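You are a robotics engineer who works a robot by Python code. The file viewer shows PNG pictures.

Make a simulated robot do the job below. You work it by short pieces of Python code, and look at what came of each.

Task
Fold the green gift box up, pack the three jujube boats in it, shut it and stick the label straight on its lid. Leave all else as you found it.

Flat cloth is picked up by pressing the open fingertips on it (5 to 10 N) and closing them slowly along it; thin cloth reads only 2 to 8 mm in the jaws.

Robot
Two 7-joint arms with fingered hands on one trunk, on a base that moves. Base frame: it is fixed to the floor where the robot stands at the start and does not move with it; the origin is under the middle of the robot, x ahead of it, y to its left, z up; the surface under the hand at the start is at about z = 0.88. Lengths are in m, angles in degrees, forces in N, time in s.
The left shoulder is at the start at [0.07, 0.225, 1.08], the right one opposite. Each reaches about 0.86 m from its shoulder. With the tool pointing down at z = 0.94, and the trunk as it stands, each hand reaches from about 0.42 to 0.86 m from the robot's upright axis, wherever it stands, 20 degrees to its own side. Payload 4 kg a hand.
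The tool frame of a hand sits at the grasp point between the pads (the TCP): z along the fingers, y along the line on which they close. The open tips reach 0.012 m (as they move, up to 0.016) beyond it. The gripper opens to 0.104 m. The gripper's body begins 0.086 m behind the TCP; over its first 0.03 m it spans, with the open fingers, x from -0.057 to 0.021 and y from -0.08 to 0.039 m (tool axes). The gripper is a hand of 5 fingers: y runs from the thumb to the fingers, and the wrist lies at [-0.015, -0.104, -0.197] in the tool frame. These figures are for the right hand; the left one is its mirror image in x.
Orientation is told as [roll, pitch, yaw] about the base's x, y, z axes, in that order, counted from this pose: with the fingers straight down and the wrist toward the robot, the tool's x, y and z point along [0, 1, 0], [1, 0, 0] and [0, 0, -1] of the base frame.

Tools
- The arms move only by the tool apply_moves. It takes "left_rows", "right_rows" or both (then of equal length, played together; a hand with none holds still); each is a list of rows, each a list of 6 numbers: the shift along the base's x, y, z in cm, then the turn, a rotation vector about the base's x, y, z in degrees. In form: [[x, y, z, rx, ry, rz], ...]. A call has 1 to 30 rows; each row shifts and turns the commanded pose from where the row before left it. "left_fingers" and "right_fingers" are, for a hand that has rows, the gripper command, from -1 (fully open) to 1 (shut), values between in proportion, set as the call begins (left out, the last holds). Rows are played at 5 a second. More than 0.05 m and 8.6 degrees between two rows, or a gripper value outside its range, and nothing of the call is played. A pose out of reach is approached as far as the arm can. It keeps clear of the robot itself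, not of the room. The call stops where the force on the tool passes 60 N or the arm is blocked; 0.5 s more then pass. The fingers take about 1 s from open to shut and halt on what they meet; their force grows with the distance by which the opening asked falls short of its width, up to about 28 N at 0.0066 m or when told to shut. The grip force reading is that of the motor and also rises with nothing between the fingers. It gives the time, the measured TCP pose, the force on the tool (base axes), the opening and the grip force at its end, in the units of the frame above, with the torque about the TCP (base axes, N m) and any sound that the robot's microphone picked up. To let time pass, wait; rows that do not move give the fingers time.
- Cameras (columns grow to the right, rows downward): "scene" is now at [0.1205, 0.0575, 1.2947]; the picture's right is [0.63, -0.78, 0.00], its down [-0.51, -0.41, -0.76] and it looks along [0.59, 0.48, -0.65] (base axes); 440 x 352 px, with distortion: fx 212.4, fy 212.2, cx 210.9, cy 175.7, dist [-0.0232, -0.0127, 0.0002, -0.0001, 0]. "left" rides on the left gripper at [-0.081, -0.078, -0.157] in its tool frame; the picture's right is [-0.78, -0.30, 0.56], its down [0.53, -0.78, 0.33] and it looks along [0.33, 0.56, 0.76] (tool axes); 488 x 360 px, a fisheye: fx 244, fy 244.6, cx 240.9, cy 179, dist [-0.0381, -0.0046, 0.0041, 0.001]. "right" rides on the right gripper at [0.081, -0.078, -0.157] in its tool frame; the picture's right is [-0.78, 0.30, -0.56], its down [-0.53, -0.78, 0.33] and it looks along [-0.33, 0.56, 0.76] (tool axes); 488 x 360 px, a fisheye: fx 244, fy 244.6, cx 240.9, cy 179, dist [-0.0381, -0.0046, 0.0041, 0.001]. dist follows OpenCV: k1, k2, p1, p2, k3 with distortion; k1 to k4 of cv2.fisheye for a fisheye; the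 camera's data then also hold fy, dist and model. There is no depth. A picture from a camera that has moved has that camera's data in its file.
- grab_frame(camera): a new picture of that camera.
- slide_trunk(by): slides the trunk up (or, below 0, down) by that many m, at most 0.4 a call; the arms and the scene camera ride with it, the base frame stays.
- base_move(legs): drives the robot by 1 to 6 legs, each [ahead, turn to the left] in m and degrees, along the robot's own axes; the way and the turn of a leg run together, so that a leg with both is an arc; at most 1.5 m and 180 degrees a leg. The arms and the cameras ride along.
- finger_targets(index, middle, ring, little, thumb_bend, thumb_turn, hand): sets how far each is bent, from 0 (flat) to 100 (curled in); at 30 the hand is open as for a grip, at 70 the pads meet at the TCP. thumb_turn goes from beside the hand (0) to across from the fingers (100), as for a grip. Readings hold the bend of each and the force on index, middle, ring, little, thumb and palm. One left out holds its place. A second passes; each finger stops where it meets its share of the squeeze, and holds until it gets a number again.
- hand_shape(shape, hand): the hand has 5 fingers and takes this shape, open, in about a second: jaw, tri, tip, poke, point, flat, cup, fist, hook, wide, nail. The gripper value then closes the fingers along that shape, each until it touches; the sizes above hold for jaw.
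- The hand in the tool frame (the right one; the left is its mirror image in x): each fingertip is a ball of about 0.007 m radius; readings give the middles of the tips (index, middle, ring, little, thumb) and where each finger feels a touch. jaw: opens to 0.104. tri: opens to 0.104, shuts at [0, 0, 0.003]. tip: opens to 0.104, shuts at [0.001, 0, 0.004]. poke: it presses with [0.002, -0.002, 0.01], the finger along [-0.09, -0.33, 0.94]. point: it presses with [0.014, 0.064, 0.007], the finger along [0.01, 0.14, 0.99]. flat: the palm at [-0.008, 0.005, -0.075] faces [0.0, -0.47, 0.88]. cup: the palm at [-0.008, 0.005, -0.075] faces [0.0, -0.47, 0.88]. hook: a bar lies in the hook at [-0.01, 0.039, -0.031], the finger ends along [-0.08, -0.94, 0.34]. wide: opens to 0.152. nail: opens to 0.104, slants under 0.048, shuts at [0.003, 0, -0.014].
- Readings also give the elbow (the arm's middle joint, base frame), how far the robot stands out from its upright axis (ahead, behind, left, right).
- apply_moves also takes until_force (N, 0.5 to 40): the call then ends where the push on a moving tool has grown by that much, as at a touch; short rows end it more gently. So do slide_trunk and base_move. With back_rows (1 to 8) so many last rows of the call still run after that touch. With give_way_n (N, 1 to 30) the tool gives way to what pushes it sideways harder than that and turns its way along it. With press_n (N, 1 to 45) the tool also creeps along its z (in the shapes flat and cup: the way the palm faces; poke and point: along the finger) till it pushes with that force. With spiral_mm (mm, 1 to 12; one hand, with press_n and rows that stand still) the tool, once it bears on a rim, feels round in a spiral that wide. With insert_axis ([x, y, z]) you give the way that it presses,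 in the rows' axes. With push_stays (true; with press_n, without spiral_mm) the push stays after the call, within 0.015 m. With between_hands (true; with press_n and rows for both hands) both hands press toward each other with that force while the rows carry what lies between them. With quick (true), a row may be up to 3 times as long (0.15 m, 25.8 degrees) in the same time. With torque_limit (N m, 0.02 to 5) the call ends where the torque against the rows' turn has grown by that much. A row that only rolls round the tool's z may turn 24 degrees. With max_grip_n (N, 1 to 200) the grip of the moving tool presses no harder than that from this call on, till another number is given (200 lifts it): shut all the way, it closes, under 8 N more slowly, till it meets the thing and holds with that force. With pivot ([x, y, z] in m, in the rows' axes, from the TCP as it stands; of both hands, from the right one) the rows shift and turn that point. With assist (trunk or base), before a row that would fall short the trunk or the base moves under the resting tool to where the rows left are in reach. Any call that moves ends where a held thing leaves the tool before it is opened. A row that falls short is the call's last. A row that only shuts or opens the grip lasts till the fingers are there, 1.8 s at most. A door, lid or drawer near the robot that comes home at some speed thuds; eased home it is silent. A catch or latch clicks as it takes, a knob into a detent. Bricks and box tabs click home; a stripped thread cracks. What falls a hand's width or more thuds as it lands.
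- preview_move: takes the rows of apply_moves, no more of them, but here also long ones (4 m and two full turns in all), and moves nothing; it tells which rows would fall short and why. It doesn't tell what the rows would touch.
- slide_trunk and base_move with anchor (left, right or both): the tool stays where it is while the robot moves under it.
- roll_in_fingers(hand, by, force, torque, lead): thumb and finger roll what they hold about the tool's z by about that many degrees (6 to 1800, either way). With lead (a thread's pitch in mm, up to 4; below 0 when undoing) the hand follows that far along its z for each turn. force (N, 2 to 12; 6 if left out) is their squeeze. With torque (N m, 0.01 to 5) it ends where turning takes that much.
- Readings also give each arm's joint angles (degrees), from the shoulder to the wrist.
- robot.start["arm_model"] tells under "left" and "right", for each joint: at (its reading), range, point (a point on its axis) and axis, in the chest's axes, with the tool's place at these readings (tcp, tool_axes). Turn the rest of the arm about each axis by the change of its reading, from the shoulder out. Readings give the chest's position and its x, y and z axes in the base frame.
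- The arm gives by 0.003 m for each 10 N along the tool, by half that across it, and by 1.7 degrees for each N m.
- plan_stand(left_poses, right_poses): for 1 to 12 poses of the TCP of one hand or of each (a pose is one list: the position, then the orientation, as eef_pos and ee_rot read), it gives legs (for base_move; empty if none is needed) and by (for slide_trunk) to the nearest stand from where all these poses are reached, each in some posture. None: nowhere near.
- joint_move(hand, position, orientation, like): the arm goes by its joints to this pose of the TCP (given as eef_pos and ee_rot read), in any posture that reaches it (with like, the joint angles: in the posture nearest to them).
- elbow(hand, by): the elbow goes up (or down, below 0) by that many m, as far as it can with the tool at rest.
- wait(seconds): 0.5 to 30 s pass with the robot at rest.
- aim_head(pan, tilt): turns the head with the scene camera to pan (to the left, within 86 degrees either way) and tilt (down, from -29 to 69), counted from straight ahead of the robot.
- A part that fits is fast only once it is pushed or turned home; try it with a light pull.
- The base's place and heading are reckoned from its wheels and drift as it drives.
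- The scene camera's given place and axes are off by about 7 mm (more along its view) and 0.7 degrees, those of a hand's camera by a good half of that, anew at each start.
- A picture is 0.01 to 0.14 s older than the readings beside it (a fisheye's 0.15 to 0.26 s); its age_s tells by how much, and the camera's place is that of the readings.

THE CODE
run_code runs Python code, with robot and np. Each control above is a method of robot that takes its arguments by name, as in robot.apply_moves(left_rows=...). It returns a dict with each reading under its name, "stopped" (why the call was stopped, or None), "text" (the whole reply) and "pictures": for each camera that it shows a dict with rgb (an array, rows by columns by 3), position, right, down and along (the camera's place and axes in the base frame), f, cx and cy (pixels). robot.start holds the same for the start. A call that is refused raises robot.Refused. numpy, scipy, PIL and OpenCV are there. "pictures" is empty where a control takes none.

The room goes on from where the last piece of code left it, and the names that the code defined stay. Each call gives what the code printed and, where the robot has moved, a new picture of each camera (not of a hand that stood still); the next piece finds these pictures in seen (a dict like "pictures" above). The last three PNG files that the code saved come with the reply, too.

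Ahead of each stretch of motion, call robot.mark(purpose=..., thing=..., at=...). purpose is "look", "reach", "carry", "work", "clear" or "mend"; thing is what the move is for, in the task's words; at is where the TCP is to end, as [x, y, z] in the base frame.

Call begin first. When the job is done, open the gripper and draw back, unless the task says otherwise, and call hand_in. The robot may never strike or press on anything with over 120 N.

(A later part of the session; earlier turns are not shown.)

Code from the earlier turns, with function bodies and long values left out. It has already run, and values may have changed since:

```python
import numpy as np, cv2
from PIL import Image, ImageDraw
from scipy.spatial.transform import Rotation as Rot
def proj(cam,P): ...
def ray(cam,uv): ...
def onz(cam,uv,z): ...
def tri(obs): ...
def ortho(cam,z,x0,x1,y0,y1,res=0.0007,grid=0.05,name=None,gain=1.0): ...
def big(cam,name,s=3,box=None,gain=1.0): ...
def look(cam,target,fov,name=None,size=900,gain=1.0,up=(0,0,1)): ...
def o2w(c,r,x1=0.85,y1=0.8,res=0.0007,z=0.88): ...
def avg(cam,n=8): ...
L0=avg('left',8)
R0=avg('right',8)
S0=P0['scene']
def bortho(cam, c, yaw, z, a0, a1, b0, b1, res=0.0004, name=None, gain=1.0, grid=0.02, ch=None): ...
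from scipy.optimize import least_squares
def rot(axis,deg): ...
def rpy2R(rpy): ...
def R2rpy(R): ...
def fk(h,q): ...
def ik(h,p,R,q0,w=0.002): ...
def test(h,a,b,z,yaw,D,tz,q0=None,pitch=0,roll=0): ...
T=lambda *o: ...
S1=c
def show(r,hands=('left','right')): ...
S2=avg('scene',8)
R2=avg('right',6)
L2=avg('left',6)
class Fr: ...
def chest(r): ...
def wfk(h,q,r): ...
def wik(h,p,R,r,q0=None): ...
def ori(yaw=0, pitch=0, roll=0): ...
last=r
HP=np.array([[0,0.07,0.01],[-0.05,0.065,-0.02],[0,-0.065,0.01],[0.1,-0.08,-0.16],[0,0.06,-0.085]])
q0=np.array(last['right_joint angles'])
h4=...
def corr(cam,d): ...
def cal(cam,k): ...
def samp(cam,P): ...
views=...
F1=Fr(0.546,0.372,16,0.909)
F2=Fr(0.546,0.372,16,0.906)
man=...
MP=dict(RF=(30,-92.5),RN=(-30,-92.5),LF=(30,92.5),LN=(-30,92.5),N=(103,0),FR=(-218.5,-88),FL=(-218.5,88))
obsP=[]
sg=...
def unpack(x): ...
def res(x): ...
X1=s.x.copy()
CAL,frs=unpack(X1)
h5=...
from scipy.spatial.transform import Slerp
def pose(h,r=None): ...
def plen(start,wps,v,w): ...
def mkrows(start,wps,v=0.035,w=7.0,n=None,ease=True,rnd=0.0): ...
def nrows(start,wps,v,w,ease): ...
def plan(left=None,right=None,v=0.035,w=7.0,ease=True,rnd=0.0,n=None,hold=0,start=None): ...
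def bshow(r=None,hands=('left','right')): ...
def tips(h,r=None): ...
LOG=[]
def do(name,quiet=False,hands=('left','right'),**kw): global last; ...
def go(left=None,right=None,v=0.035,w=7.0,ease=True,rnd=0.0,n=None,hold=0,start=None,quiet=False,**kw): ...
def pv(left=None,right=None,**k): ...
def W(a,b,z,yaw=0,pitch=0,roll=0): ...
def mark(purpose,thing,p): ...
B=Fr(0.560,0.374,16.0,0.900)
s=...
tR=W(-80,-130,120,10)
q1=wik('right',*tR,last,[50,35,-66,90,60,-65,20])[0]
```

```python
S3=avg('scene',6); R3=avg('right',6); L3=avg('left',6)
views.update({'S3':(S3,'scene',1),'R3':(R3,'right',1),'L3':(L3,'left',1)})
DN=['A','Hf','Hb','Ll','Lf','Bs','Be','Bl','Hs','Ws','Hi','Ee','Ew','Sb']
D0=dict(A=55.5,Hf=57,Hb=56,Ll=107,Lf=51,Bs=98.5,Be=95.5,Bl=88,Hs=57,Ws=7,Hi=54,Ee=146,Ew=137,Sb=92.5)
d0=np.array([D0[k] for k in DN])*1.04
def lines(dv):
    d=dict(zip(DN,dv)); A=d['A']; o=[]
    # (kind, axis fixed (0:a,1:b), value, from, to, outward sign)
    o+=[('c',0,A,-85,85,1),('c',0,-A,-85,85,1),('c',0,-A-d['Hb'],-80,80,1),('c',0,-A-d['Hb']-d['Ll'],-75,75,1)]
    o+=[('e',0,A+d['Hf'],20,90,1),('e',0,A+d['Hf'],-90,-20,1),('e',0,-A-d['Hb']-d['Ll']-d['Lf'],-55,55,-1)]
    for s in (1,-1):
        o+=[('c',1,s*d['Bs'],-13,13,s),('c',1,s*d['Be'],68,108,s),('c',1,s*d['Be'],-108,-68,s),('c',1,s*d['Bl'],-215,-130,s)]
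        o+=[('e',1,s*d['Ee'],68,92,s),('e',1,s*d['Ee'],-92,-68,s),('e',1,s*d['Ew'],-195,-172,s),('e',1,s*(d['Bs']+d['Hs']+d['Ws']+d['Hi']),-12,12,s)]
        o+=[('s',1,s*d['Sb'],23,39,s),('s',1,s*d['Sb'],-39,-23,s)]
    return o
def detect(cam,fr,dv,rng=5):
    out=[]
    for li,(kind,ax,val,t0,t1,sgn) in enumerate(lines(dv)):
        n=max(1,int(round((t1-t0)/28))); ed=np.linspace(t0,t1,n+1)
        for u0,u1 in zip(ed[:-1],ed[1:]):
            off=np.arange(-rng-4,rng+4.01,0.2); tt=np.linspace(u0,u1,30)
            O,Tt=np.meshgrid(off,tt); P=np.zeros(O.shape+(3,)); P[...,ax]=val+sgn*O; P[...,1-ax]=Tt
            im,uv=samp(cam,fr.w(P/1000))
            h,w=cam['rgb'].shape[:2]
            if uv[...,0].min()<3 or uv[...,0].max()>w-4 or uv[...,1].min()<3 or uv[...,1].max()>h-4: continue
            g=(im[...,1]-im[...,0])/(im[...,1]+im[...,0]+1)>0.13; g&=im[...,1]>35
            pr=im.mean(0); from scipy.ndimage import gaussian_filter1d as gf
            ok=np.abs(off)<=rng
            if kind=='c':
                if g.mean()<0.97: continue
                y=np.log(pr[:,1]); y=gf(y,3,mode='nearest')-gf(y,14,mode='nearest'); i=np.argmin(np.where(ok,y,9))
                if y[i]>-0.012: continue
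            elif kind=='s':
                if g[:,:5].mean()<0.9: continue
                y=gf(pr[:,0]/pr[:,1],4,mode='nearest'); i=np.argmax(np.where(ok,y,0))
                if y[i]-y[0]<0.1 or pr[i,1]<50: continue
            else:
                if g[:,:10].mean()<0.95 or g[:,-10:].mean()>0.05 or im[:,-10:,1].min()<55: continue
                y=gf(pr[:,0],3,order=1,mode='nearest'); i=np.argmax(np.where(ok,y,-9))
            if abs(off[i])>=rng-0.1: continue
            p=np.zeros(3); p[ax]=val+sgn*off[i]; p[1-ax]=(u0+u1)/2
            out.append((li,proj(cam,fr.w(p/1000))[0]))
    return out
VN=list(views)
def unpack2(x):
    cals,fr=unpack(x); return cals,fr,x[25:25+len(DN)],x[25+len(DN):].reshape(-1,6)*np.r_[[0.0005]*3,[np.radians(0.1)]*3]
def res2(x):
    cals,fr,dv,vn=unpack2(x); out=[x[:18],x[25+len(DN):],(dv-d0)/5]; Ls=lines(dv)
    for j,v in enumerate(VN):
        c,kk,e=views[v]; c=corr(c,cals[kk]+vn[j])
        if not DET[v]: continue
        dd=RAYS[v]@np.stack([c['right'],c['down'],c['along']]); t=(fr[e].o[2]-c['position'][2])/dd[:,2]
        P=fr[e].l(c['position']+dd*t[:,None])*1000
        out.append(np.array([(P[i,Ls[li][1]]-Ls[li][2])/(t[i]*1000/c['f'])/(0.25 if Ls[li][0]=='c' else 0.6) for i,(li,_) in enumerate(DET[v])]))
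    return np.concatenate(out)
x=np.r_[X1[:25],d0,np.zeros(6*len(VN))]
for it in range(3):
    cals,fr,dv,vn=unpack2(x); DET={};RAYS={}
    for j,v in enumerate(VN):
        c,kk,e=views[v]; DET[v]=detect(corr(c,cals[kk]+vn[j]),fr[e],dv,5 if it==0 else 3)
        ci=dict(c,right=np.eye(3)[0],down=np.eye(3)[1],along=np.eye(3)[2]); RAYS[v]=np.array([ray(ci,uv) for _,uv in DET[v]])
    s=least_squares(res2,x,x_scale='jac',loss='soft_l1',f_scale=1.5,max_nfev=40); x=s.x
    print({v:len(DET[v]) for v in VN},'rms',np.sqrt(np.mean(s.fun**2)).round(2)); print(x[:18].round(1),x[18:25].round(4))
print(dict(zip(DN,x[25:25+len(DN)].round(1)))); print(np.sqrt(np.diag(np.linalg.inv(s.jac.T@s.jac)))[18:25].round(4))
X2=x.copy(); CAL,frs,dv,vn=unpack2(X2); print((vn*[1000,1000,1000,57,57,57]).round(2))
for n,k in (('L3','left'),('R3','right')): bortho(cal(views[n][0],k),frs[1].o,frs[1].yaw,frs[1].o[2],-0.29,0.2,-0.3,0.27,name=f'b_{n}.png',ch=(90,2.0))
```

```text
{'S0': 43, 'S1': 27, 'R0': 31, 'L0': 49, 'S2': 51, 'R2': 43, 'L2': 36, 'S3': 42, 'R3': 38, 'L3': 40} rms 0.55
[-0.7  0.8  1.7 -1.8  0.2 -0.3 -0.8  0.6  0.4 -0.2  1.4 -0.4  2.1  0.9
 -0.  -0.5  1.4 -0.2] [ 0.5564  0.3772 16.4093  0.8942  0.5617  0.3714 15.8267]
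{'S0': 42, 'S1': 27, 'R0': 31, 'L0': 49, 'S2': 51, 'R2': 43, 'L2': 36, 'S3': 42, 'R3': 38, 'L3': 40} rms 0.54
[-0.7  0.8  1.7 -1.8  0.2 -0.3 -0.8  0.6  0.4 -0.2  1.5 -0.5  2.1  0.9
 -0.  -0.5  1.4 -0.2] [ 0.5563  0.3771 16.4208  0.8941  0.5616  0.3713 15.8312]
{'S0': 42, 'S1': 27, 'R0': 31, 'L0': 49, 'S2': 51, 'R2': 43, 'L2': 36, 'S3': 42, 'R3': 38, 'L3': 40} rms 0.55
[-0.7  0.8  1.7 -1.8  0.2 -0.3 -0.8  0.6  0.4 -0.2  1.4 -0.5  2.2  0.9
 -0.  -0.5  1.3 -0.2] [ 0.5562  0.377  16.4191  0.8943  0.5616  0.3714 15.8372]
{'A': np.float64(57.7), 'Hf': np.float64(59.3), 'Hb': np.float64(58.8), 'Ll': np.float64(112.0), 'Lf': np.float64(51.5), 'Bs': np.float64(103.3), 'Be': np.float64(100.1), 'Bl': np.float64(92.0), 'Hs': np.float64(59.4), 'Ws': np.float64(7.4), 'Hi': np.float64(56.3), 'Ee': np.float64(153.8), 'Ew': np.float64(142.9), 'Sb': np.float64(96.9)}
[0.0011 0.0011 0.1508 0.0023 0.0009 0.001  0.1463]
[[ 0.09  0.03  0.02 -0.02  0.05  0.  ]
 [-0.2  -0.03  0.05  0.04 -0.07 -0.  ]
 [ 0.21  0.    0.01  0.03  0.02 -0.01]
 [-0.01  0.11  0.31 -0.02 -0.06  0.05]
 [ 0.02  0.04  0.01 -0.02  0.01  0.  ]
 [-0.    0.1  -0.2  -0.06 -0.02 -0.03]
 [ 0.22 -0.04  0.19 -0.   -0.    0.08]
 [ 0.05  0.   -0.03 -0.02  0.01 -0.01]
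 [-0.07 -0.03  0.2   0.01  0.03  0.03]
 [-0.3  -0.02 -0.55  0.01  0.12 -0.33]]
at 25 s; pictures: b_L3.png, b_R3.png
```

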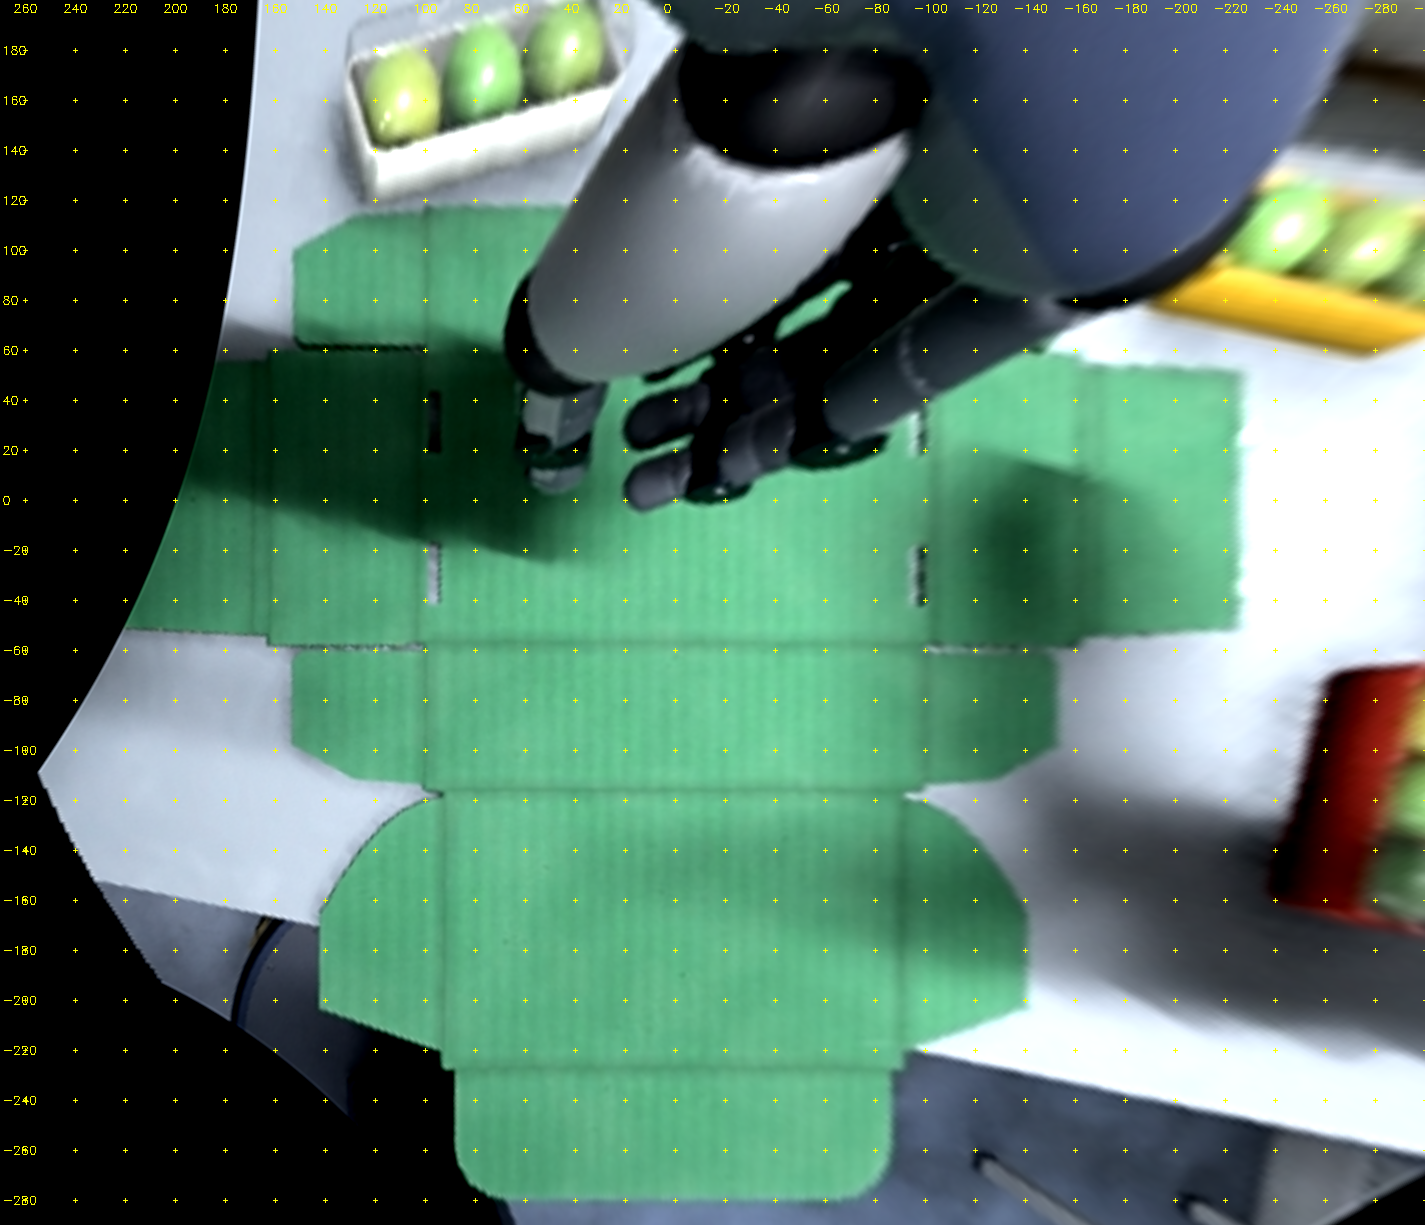

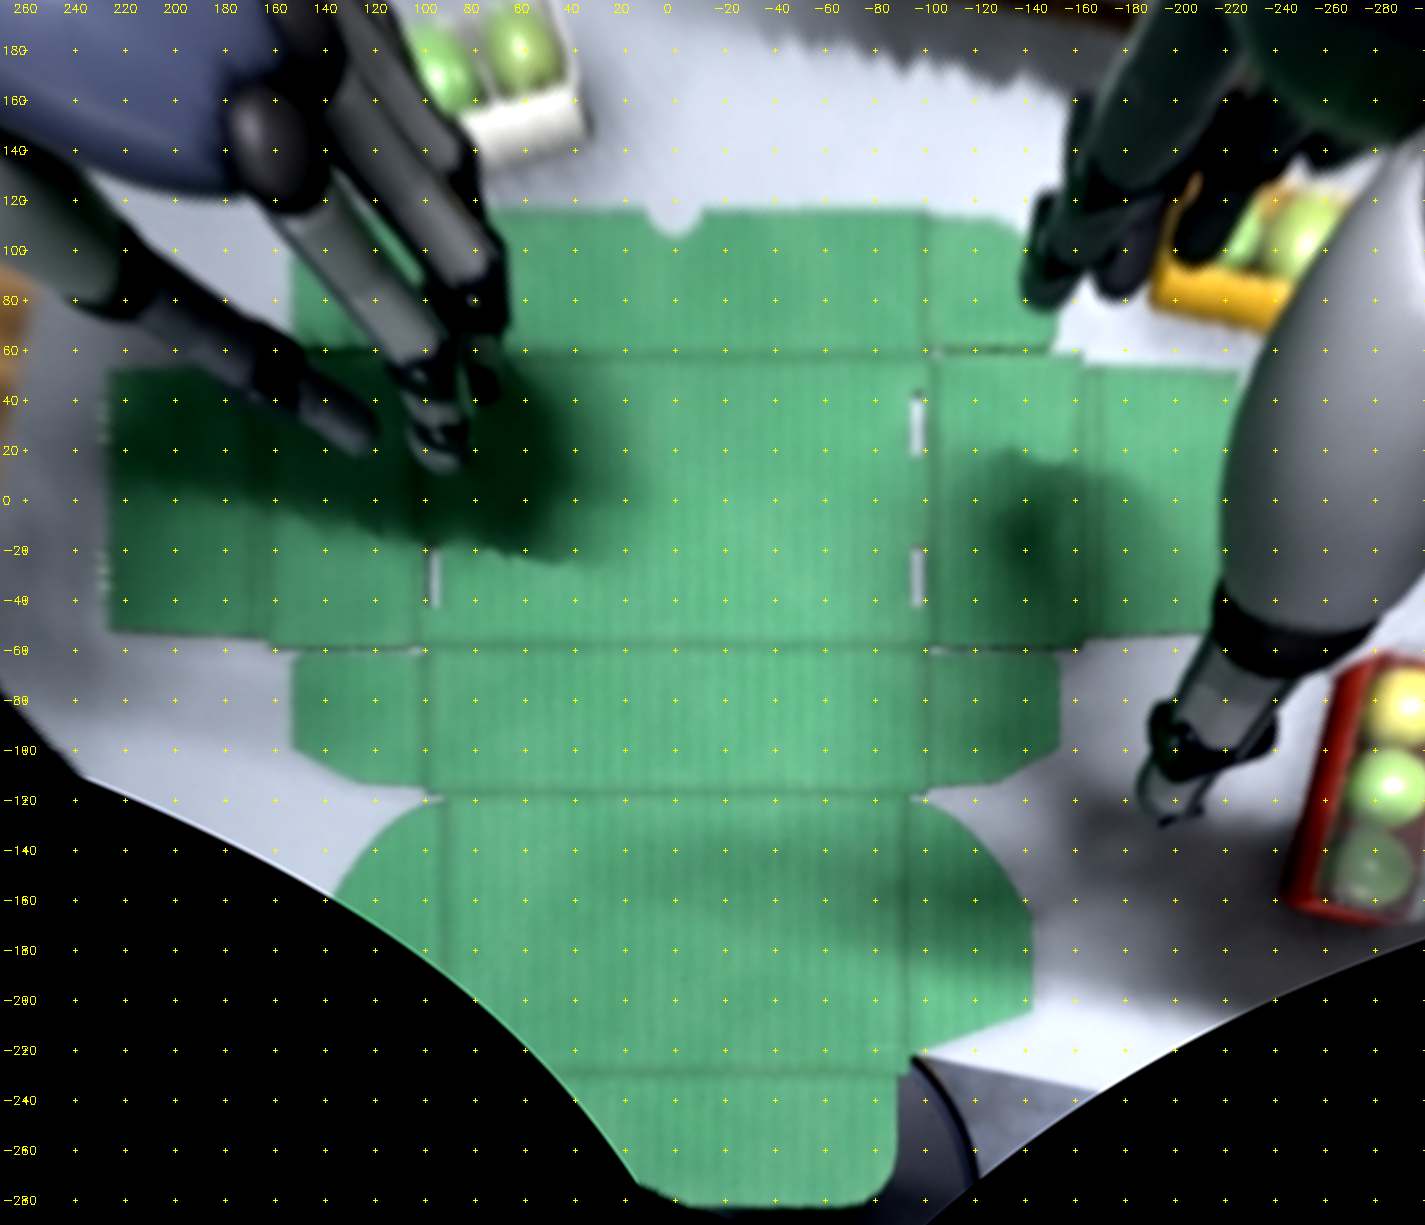

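```python
B=Fr(0.5616,0.3714,15.84,0.8943)
tR=W(108,-66,40,0); tL=W(-20,58,19,-90)
mark("reach","green gift box, far wall",tR)
do('hand_shape',shape='nail',hand='right',quiet=True)
print(last['right_fingertips'],last['right_bend'])
go(left=[tL],right=[W(60,-80,80,3),tR],right_fingers=0.45,rnd=1.0)
print(last['right_fingertips']); print(tips('right')); print(tips('left'))
```

```text
[[-0.0004, 0.0583, 0.0017], [-0.0088, -0.0039, -0.0446], [-0.0247, -0.006, -0.0494], [-0.0368, -0.0092, -0.0557], [0.0001, -0.0593, 0.0016]] [31.0, 92.0, 92.0, 92.0, 30.0, 97.0]
t 28.3 stopped None
L box [-18.6  57.8  20.1] rpy [  0.2   0.  -90.1] F [-0.1  0.5  0.2] gap 0.0108 jaw bend [67.0, 66.0, 66.0, 65.0, 66.0, 100.0] ff [0.0, 0.0, 0.0, 0.0, 0.0, 0.0]
R box [106.9 -66.3  38. ] rpy [ 0.2 -0.1  0.1] F [ 0.6 -0.4  0.9] gap 0.0295 nail bend [71.0, 93.0, 95.0, 96.0, 50.0, 100.0] ff [0.1, 0.0, 0.0, 0.1, 0.0, 0.1]
  | left joints allow a turn about the tool's z of: [120.0, -140.0] | right joints allow a turn about the tool's z of: [100.0, -110.0]
[[0.0023, 0.0207, -0.0144], [-0.0092, -0.0041, -0.0468], [-0.025, -0.0077, -0.055], [-0.036, -0.0078, -0.0607], [0.002, -0.0222, -0.015]]
[[ 127.5  -64.    52.4]
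 [ 102.7  -75.7   84.8]
 [  99.1  -91.5   92.9]
 [  99.  -102.5   98.6]
 [  84.6  -64.4   53. ]]
[[-24.9  45.6  15.6]
 [ -7.6  45.9  16.4]
 [  9.   45.1  20.5]
 [ 24.1  43.1  32.6]
 [-18.1  70.2  17.5]]
at 28 s; pictures: scene, right, left
```

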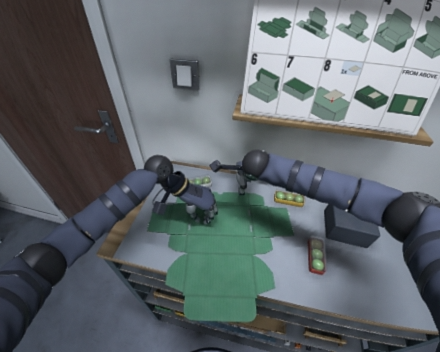

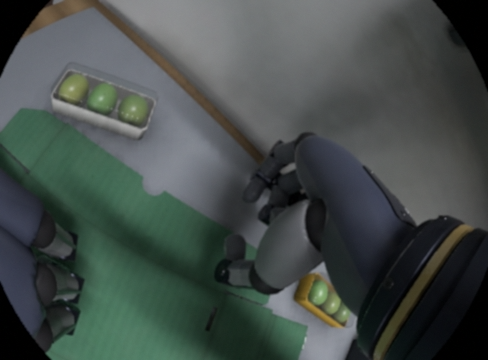

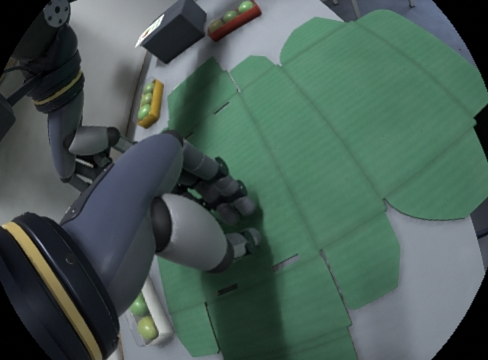

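```python
mark("work","green gift box, hold the floor down",W(-19,58,11,-90))
do('apply_moves',left_rows=[[0,0,-0.4,0,0,0],[0,0,-0.2,0,0,0]]+[[0]*6]*5,press_n=8,push_stays=True)
print(tips('left'))
def snap(k,n=4): return cal(avg(k,n),k)
cR=snap('right');cL=snap('left')
look(cL,B.w([0.105,-0.064,0.065]),40,'z1.png',gain=2.2)
look(cR,B.w([0.105,-0.064,0.055]),35,'z2.png',gain=2.2);
```

```text
t 30.2 stopped None
L box [-17.8  58.2  10.5] rpy [  0.   0. -90.] F [-0.5  1.1  9.1] gap 0.0079 jaw bend [65.0, 66.0, 66.0, 65.0, 67.0, 100.0] ff [0.2, 0.0, 0.1, 0.1, 8.2, 0.0]
R box [106.5 -66.3  38.1] rpy [ 0.2 -0.2  0.1] F [-0.  -0.5 -0.7] gap 0.0295 nail bend [71.0, 93.0, 95.0, 96.0, 50.0, 100.0] ff [0.0, 0.1, 0.0, 0.0, 0.0, 0.0]
  | left_mean force: [-0.91, 1.04, 9.06] | left_still pressing with: 8 | left_touch: [[-0.009, 0.0136, 0.0132], -, -, -, [-0.0033, -0.017, 0.0129]] | right_mean force: [-0.11, 0.06, -0.03] | left joints allow a turn about the tool's z of: [120.0, -140.0]
[[-24.   46.    6. ]
 [ -6.7  45.2   6.1]
 [  9.9  45.5  10.8]
 [ 25.   43.5  22.9]
 [-17.9  70.8   5.9]]
at 30 s; pictures: scene, left, z1.png, z2.png
```

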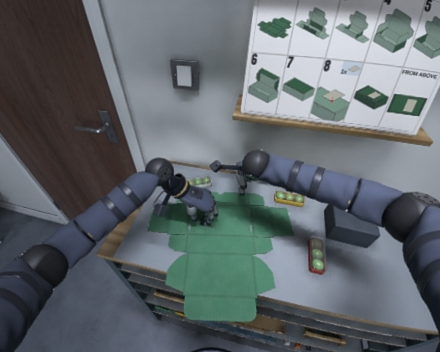

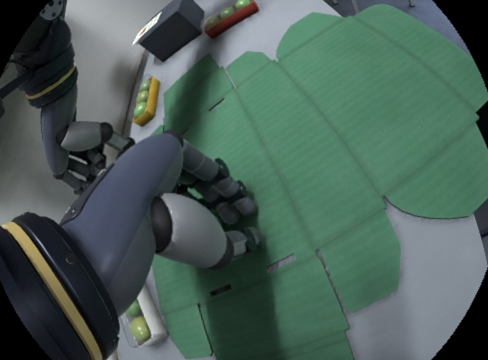

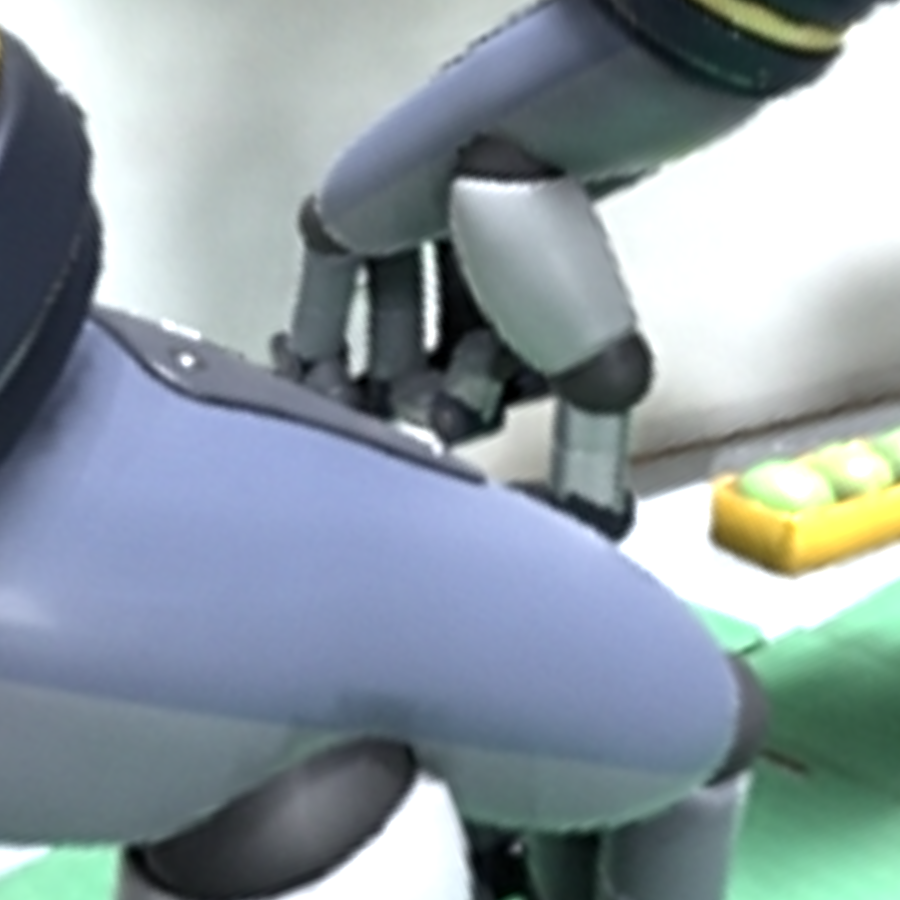

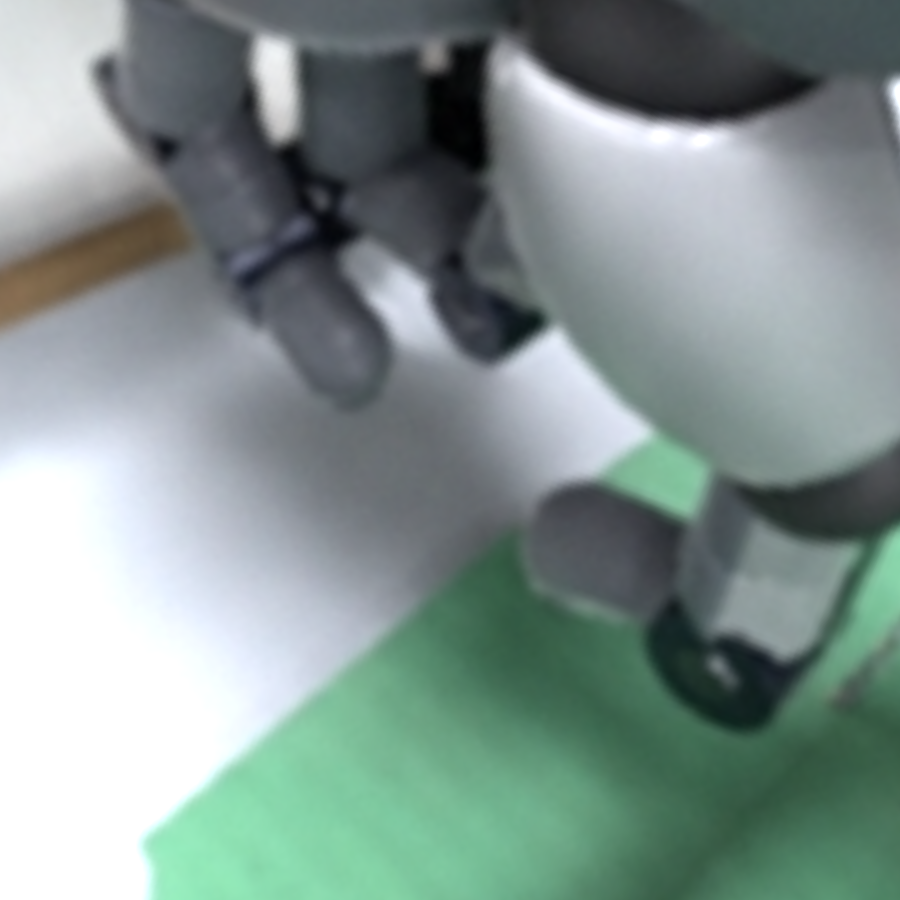

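```python
B=Fr(0.5616,0.3714,15.84,0.8917)
def at_tip(h,i,a,b,z,yaw=0,pitch=0,roll=0,tip=None):
    R=ori(yaw,pitch,roll); t=np.array(last[h+'_fingertips'][i] if tip is None else tip)
    return (B.w(np.array([a,b,z])/1000)-R@t,R)
t=at_tip('right',0,130,-60,12,0,8)
mark("reach","green gift box, far wall",t)
go(right=[t],v=0.015,quiet=True)
do('apply_moves',right_rows=[[0,0,-0.15,0,0,0]]*2+[[0]*6]*4,press_n=2.5)
print(tips('right')); print(last['right_fingertips'])
cR=snap('right'); look(cR,B.w([0.12,-0.06,0.005]),25,'z2.png',gain=2.2);
```

```text
t 33.6 stopped None
L box [-19.2  55.5  13.3] rpy [ -0.1  -0.5 -90. ] F [ 0.2 -1.3  8.7] gap 0.0096 jaw bend [65.0, 66.0, 66.0, 65.0, 66.0, 100.0] ff [0.1, 0.0, 0.1, 0.0, 9.5, 0.0]
R box [109.2 -62.1  -5.6] rpy [-0.2  7.9  0.1] F [0.6 0.3 1.1] gap 0.0296 nail bend [71.0, 93.0, 95.0, 96.0, 50.0, 100.0] ff [1.0, 0.1, 0.0, 0.1, 0.0, 0.0]
  | left_mean force: [0.26, -2.78, 8.41] | left_still pressing with: 8 | left_touch: [-, -, -, -, [-0.0027, -0.0182, 0.013]] | right_mean force: [0.07, 0.31, 0.33] | right_touch: [[0.005, 0.0262, -0.0063], -, -, -, -] | right joints allow a turn about the tool's z of: [70.0, -80.0]
[[131.7 -59.7   5.8]
 [111.6 -71.1  41.4]
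 [109.2 -86.9  50. ]
 [109.9 -97.9  55.7]
 [ 89.3 -60.   12.3]]
[[0.0023, 0.0207, -0.0144], [-0.0092, -0.0041, -0.0468], [-0.025, -0.0077, -0.055], [-0.036, -0.0078, -0.0607], [0.002, -0.0222, -0.015]]
at 34 s; pictures: scene, right, z2.png
```

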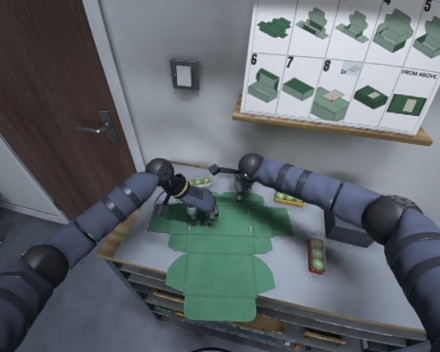

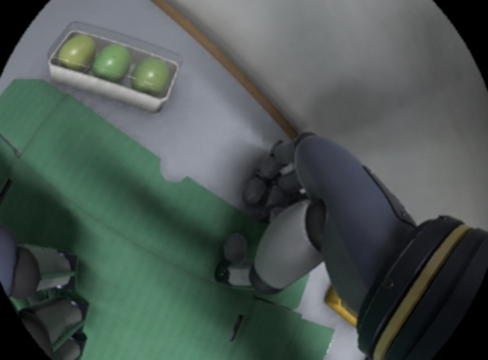

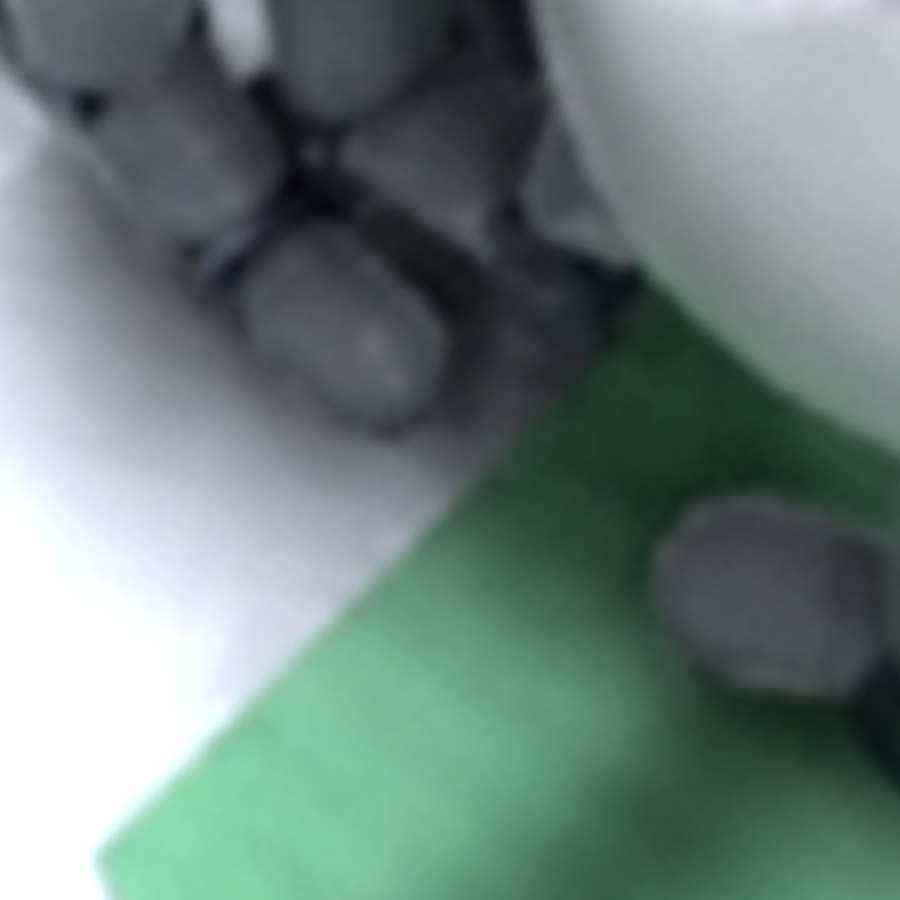

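```python
def draw(v,polys,name,col=(255,0,0),im=None):
    im=np.ascontiguousarray(v['rgb']) if im is None else im
    for P in polys:
        uv=proj(v,np.array(P))
        if len(uv)==1: cv2.drawMarker(im,tuple(int(x) for x in uv[0]),col,cv2.MARKER_CROSS,11,1)
        else: cv2.polylines(im,[np.round(uv).astype(np.int32)],False,col,1,cv2.LINE_AA)
    if name: Image.fromarray(im).save(name)
    return im
p,R=pose('right'); tp=np.array(last['right_fingertips'])
cR=snap('right',10)
v=look(cR,B.w([0.13,-0.06,0.02]),30,None,size=1200,gain=2.8,up=B.R[:,2])
pol=[[p+R@t] for t in tp]+[[p+R@np.array([0.005,0.0262,-0.0063])]]
for s_ in (30,50,70,90): pol.append([p+R@tp[0],p+R@(tp[0]+0.016*np.array([0,np.sin(np.radians(s_)),-np.cos(np.radians(s_))]))])
pol.append([B.w([0.117,b,0]) for b in (-0.1,0.1)])
draw(v,pol,'z2.png')
cL=snap('left',10)
v=look(cL,B.w([0.12,-0.06,0.05]),40,None,size=1000,gain=2.5); draw(v,pol,'z1.png')
cS=snap('scene',6)
v=look(cS,B.w([0.12,-0.06,0.03]),15,None,size=700,gain=1.6); draw(v,pol,'z3.png');
```

```text
at 34 s; pictures: z2.png, z1.png, z3.png
```

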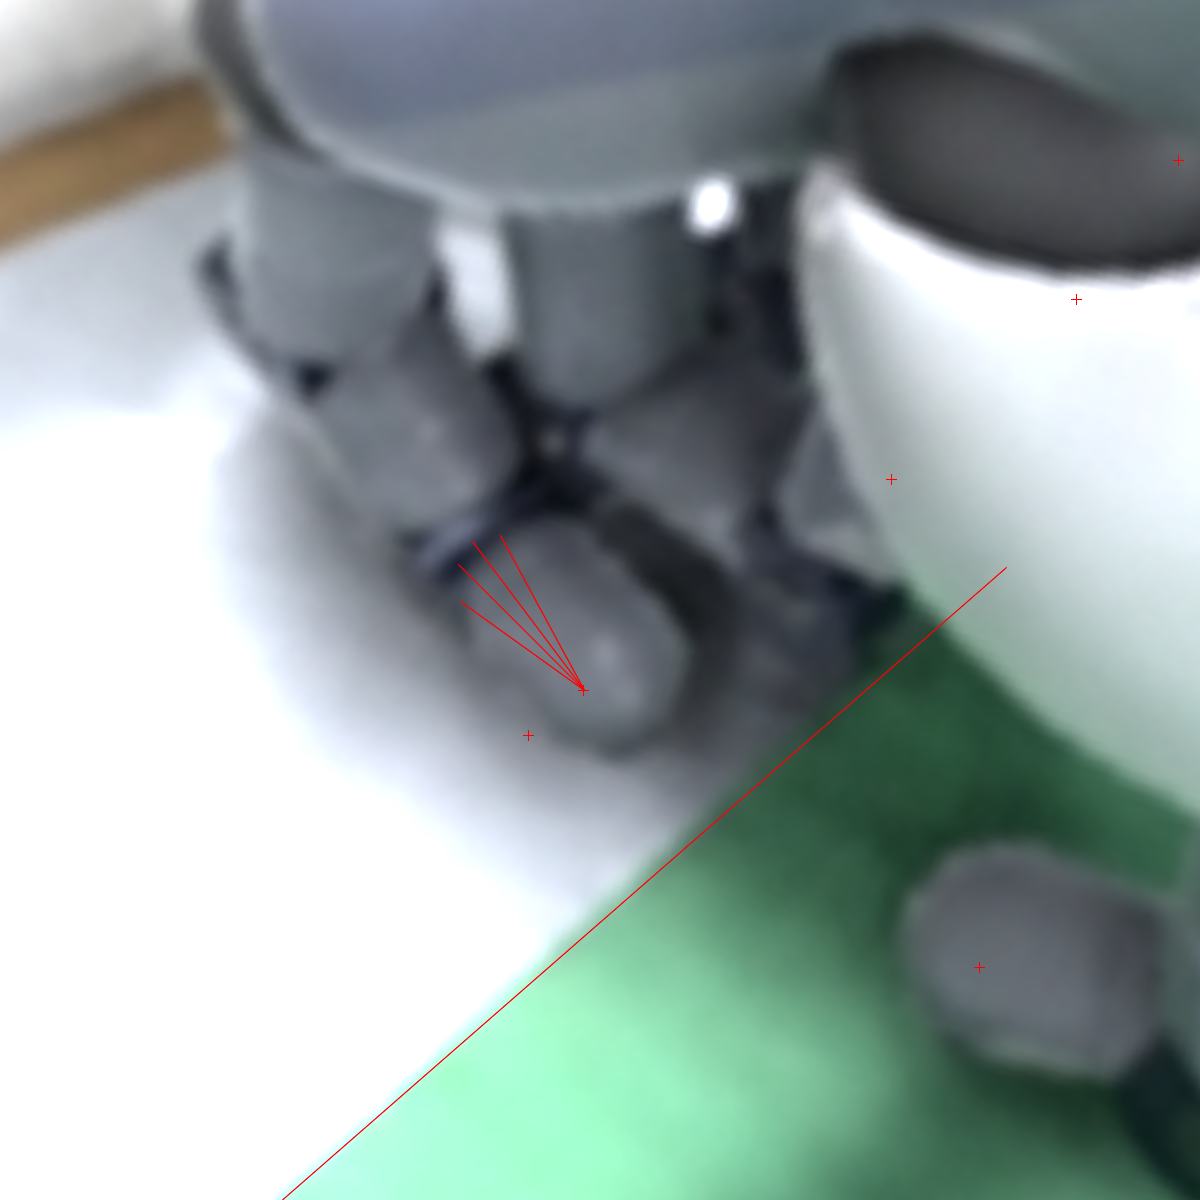

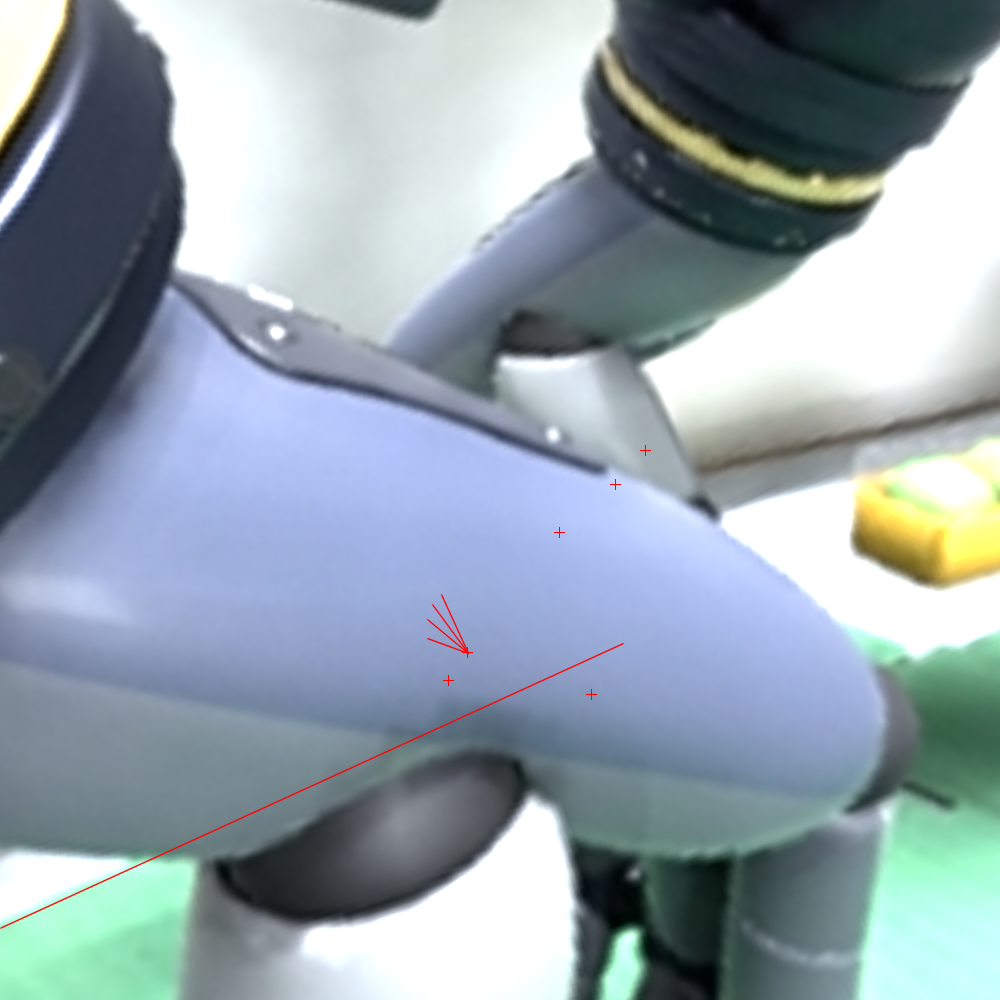

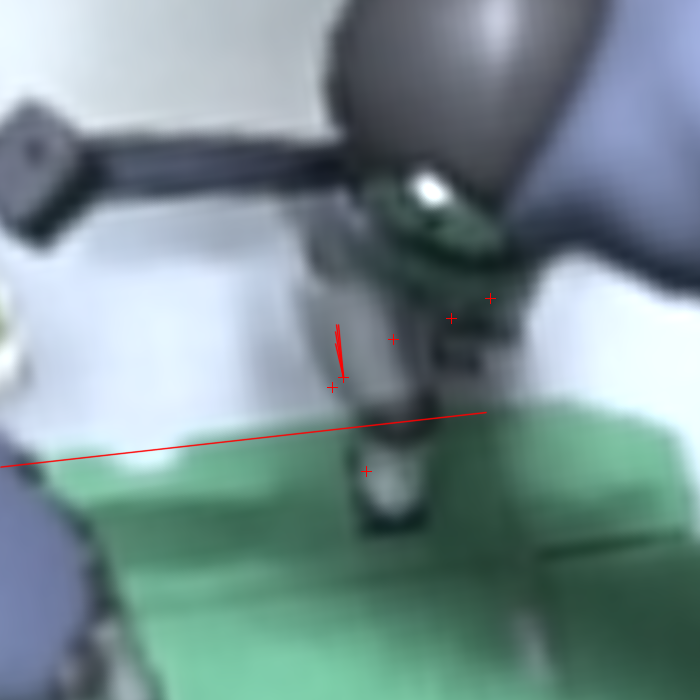

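```python
def brow(da=0,db=0,dz=0,rv=(0,0,0)): return [float(x) for x in np.r_[B.R@np.array([da,db,dz])/10,B.R@np.array(rv,float)]]
mark("work","green gift box, far wall",W(96,-62,-6))
do('apply_moves',right_rows=[brow(-2)]*3+[brow(-1.5)]*4+[brow()],press_n=2.5)
print(tips('right')[0])
def edgepic(name='z2.png',tg=(0.115,-0.06,0.005),fov=40):
    global cR
    cR=snap('right'); v=look(cR,B.w(tg),fov,None,gain=2.2)
    draw(v,[[B.w([0.117,b,0]) for b in (-0.1,0.1)],[B.w([0.0577,b,0]) for b in (-0.1,0.1)]],name)
edgepic()
```

```text
t 35.3 stopped None
L box [-18.4  56.7  12.1] rpy [  0.1  -0.1 -90. ] F [-0.6  0.9  9.1] gap 0.0106 jaw bend [66.0, 66.0, 66.0, 65.0, 66.0, 100.0] ff [0.1, 0.0, 0.0, 0.0, 8.6, 0.1]
R box [ 97.5 -60.7  -6. ] rpy [-0.2  7.8  0.1] F [3.9 0.8 2. ] gap 0.0291 nail bend [70.0, 93.0, 95.0, 96.0, 50.0, 100.0] ff [4.4, 0.1, 0.0, 0.1, 0.0, 0.0]
  | left_still pressing with: 8 | left_touch: [-, -, -, -, [-0.004, -0.0171, 0.0125]] | right_touch: [[0.0022, 0.0226, -0.0075], -, -, -, -] | right joints allow a turn about the tool's z of: [80.0, -90.0]
[120.6 -59.2   4.1]
at 35 s; pictures: scene, right, z2.png
```

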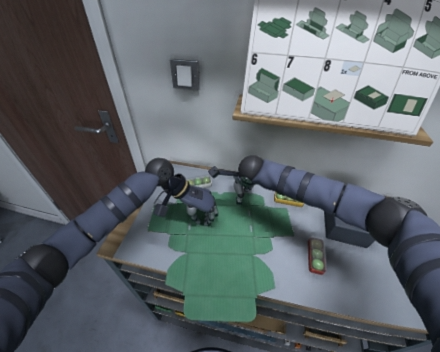

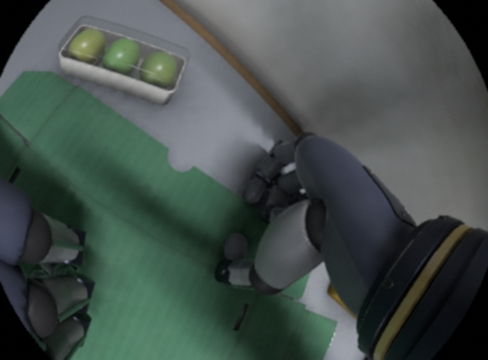

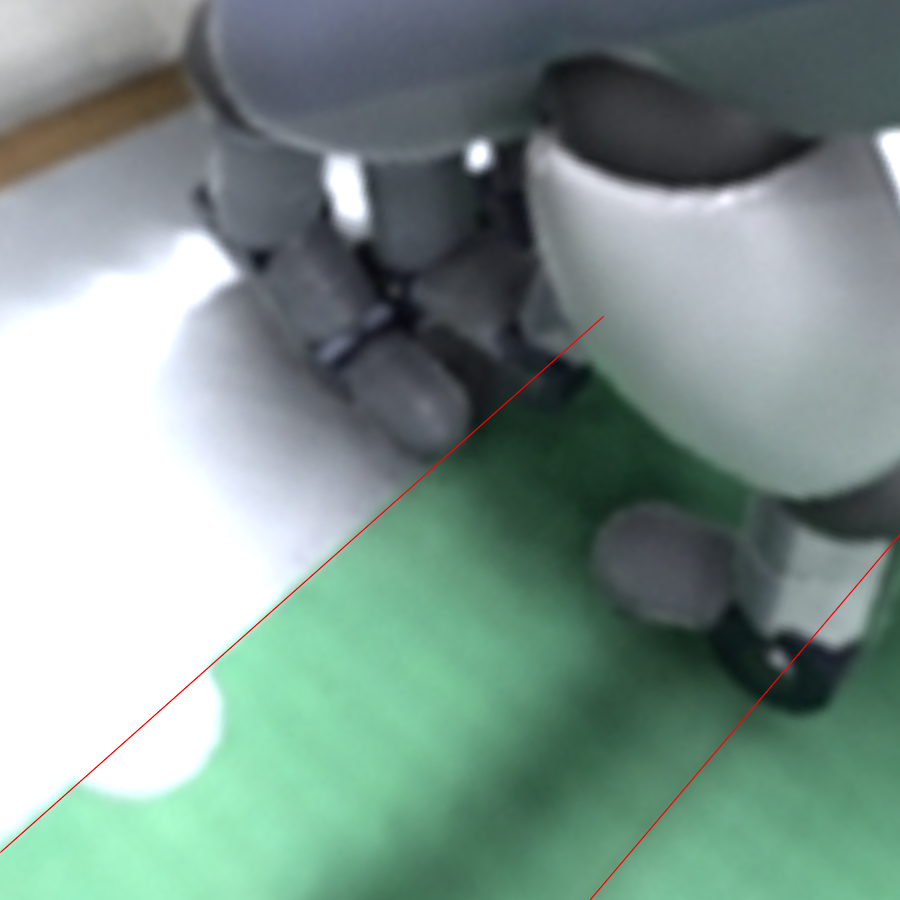

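```python
def arc_rows(th0,th1,n,r=0.0595,extra=0.0,turn=0.0):
    th=np.radians(np.linspace(th0,th1,n+1)); rr=np.linspace(r,r-extra,n+1)*1000
    a=rr*np.cos(th); z=rr*np.sin(th)
    return [brow(a[i+1]-a[i],0,z[i+1]-z[i],(0,turn/n,0)) for i in range(n)]
mark("work","green gift box, far wall",W(95,-61,10))
do('apply_moves',right_rows=arc_rows(0,16,5,extra=0.0006))
print(tips('right')[0]); edgepic(fov=60,tg=(0.1,-0.03,0.005))
```

```text
t 37.5 stopped None
L box [-18.6  56.5  11.8] rpy [  0.1  -0.1 -90. ] F [-0.7  0.5  7.3] gap 0.0119 jaw bend [66.0, 66.0, 66.0, 65.0, 65.0, 100.0] ff [0.2, 0.1, 0.0, 0.0, 7.3, 0.0]
R box [ 93.1 -62.8   9.6] rpy [-0.2  8.   0.1] F [-0.3 -0.  -0.5] gap 0.0284 nail bend [71.0, 93.0, 95.0, 96.0, 50.0, 100.0] ff [0.0, 0.0, 0.0, 0.1, 0.1, 0.1]
  | left_still pressing with: 8 | left_touch: [-, -, -, -, [-0.0046, -0.0177, 0.0125]] | right joints allow a turn about the tool's z of: [80.0, -100.0]
[117.  -60.2  20. ]
at 37 s; pictures: scene, right, z2.png
```

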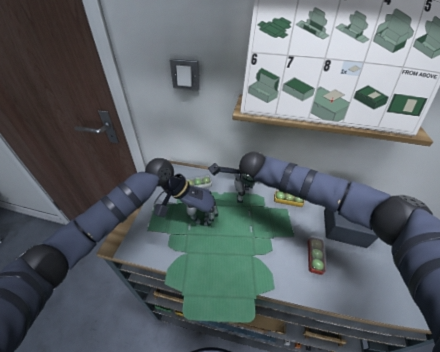

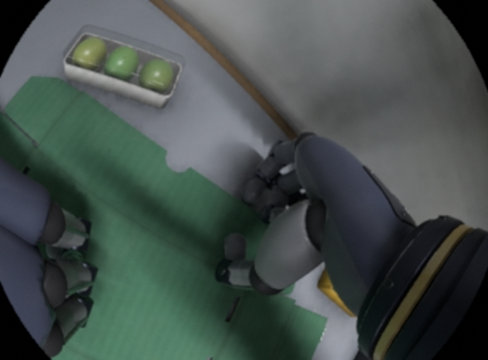

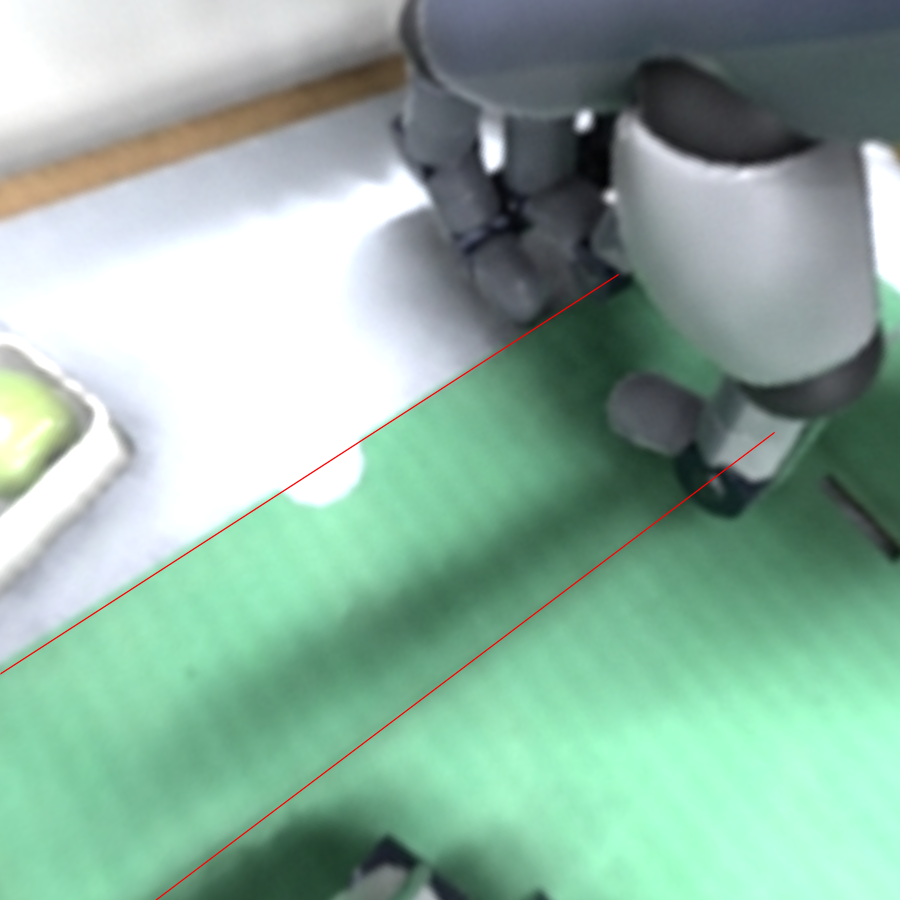

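```python
mark("mend","green gift box, far wall",W(108,-62,-8))
do('finger_targets',hand='right',thumb_turn=65,hands=('right',))
print(last['right_fingertips'])
cR=snap('right',8); p,R=pose('right'); tp=np.array(last['right_fingertips'])
v=look(cR,p+R@np.array([0,0.02,-0.03]),45,None,size=1200,gain=2.6); draw(v,[[p+R@t] for t in tp],'z2.png');
```

```text
t 38.8 stopped None
R box [ 93.4 -62.7  10.1] rpy [-0.3  8.   0.1] F [-0.   0.6 -0.2] gap 0.0448 fingers bend [71.0, 93.0, 95.0, 96.0, 50.0, 70.0] ff [0.1, 0.0, 0.0, 0.0, 0.1, 0.0]
  | left_mean force: [-0.91, 0.32, 8.63] | left_still pressing with: 8 | left_touch: [-, -, -, -, [-0.0038, -0.0166, 0.0124]] | right_mean force: [-0.04, 0.17, 0.22]
[[0.0025, 0.0222, -0.0136], [-0.0092, -0.0041, -0.0468], [-0.025, -0.0077, -0.055], [-0.036, -0.0078, -0.0607], [0.0415, -0.0232, -0.0229]]
at 39 s; pictures: scene, right, z2.png
```

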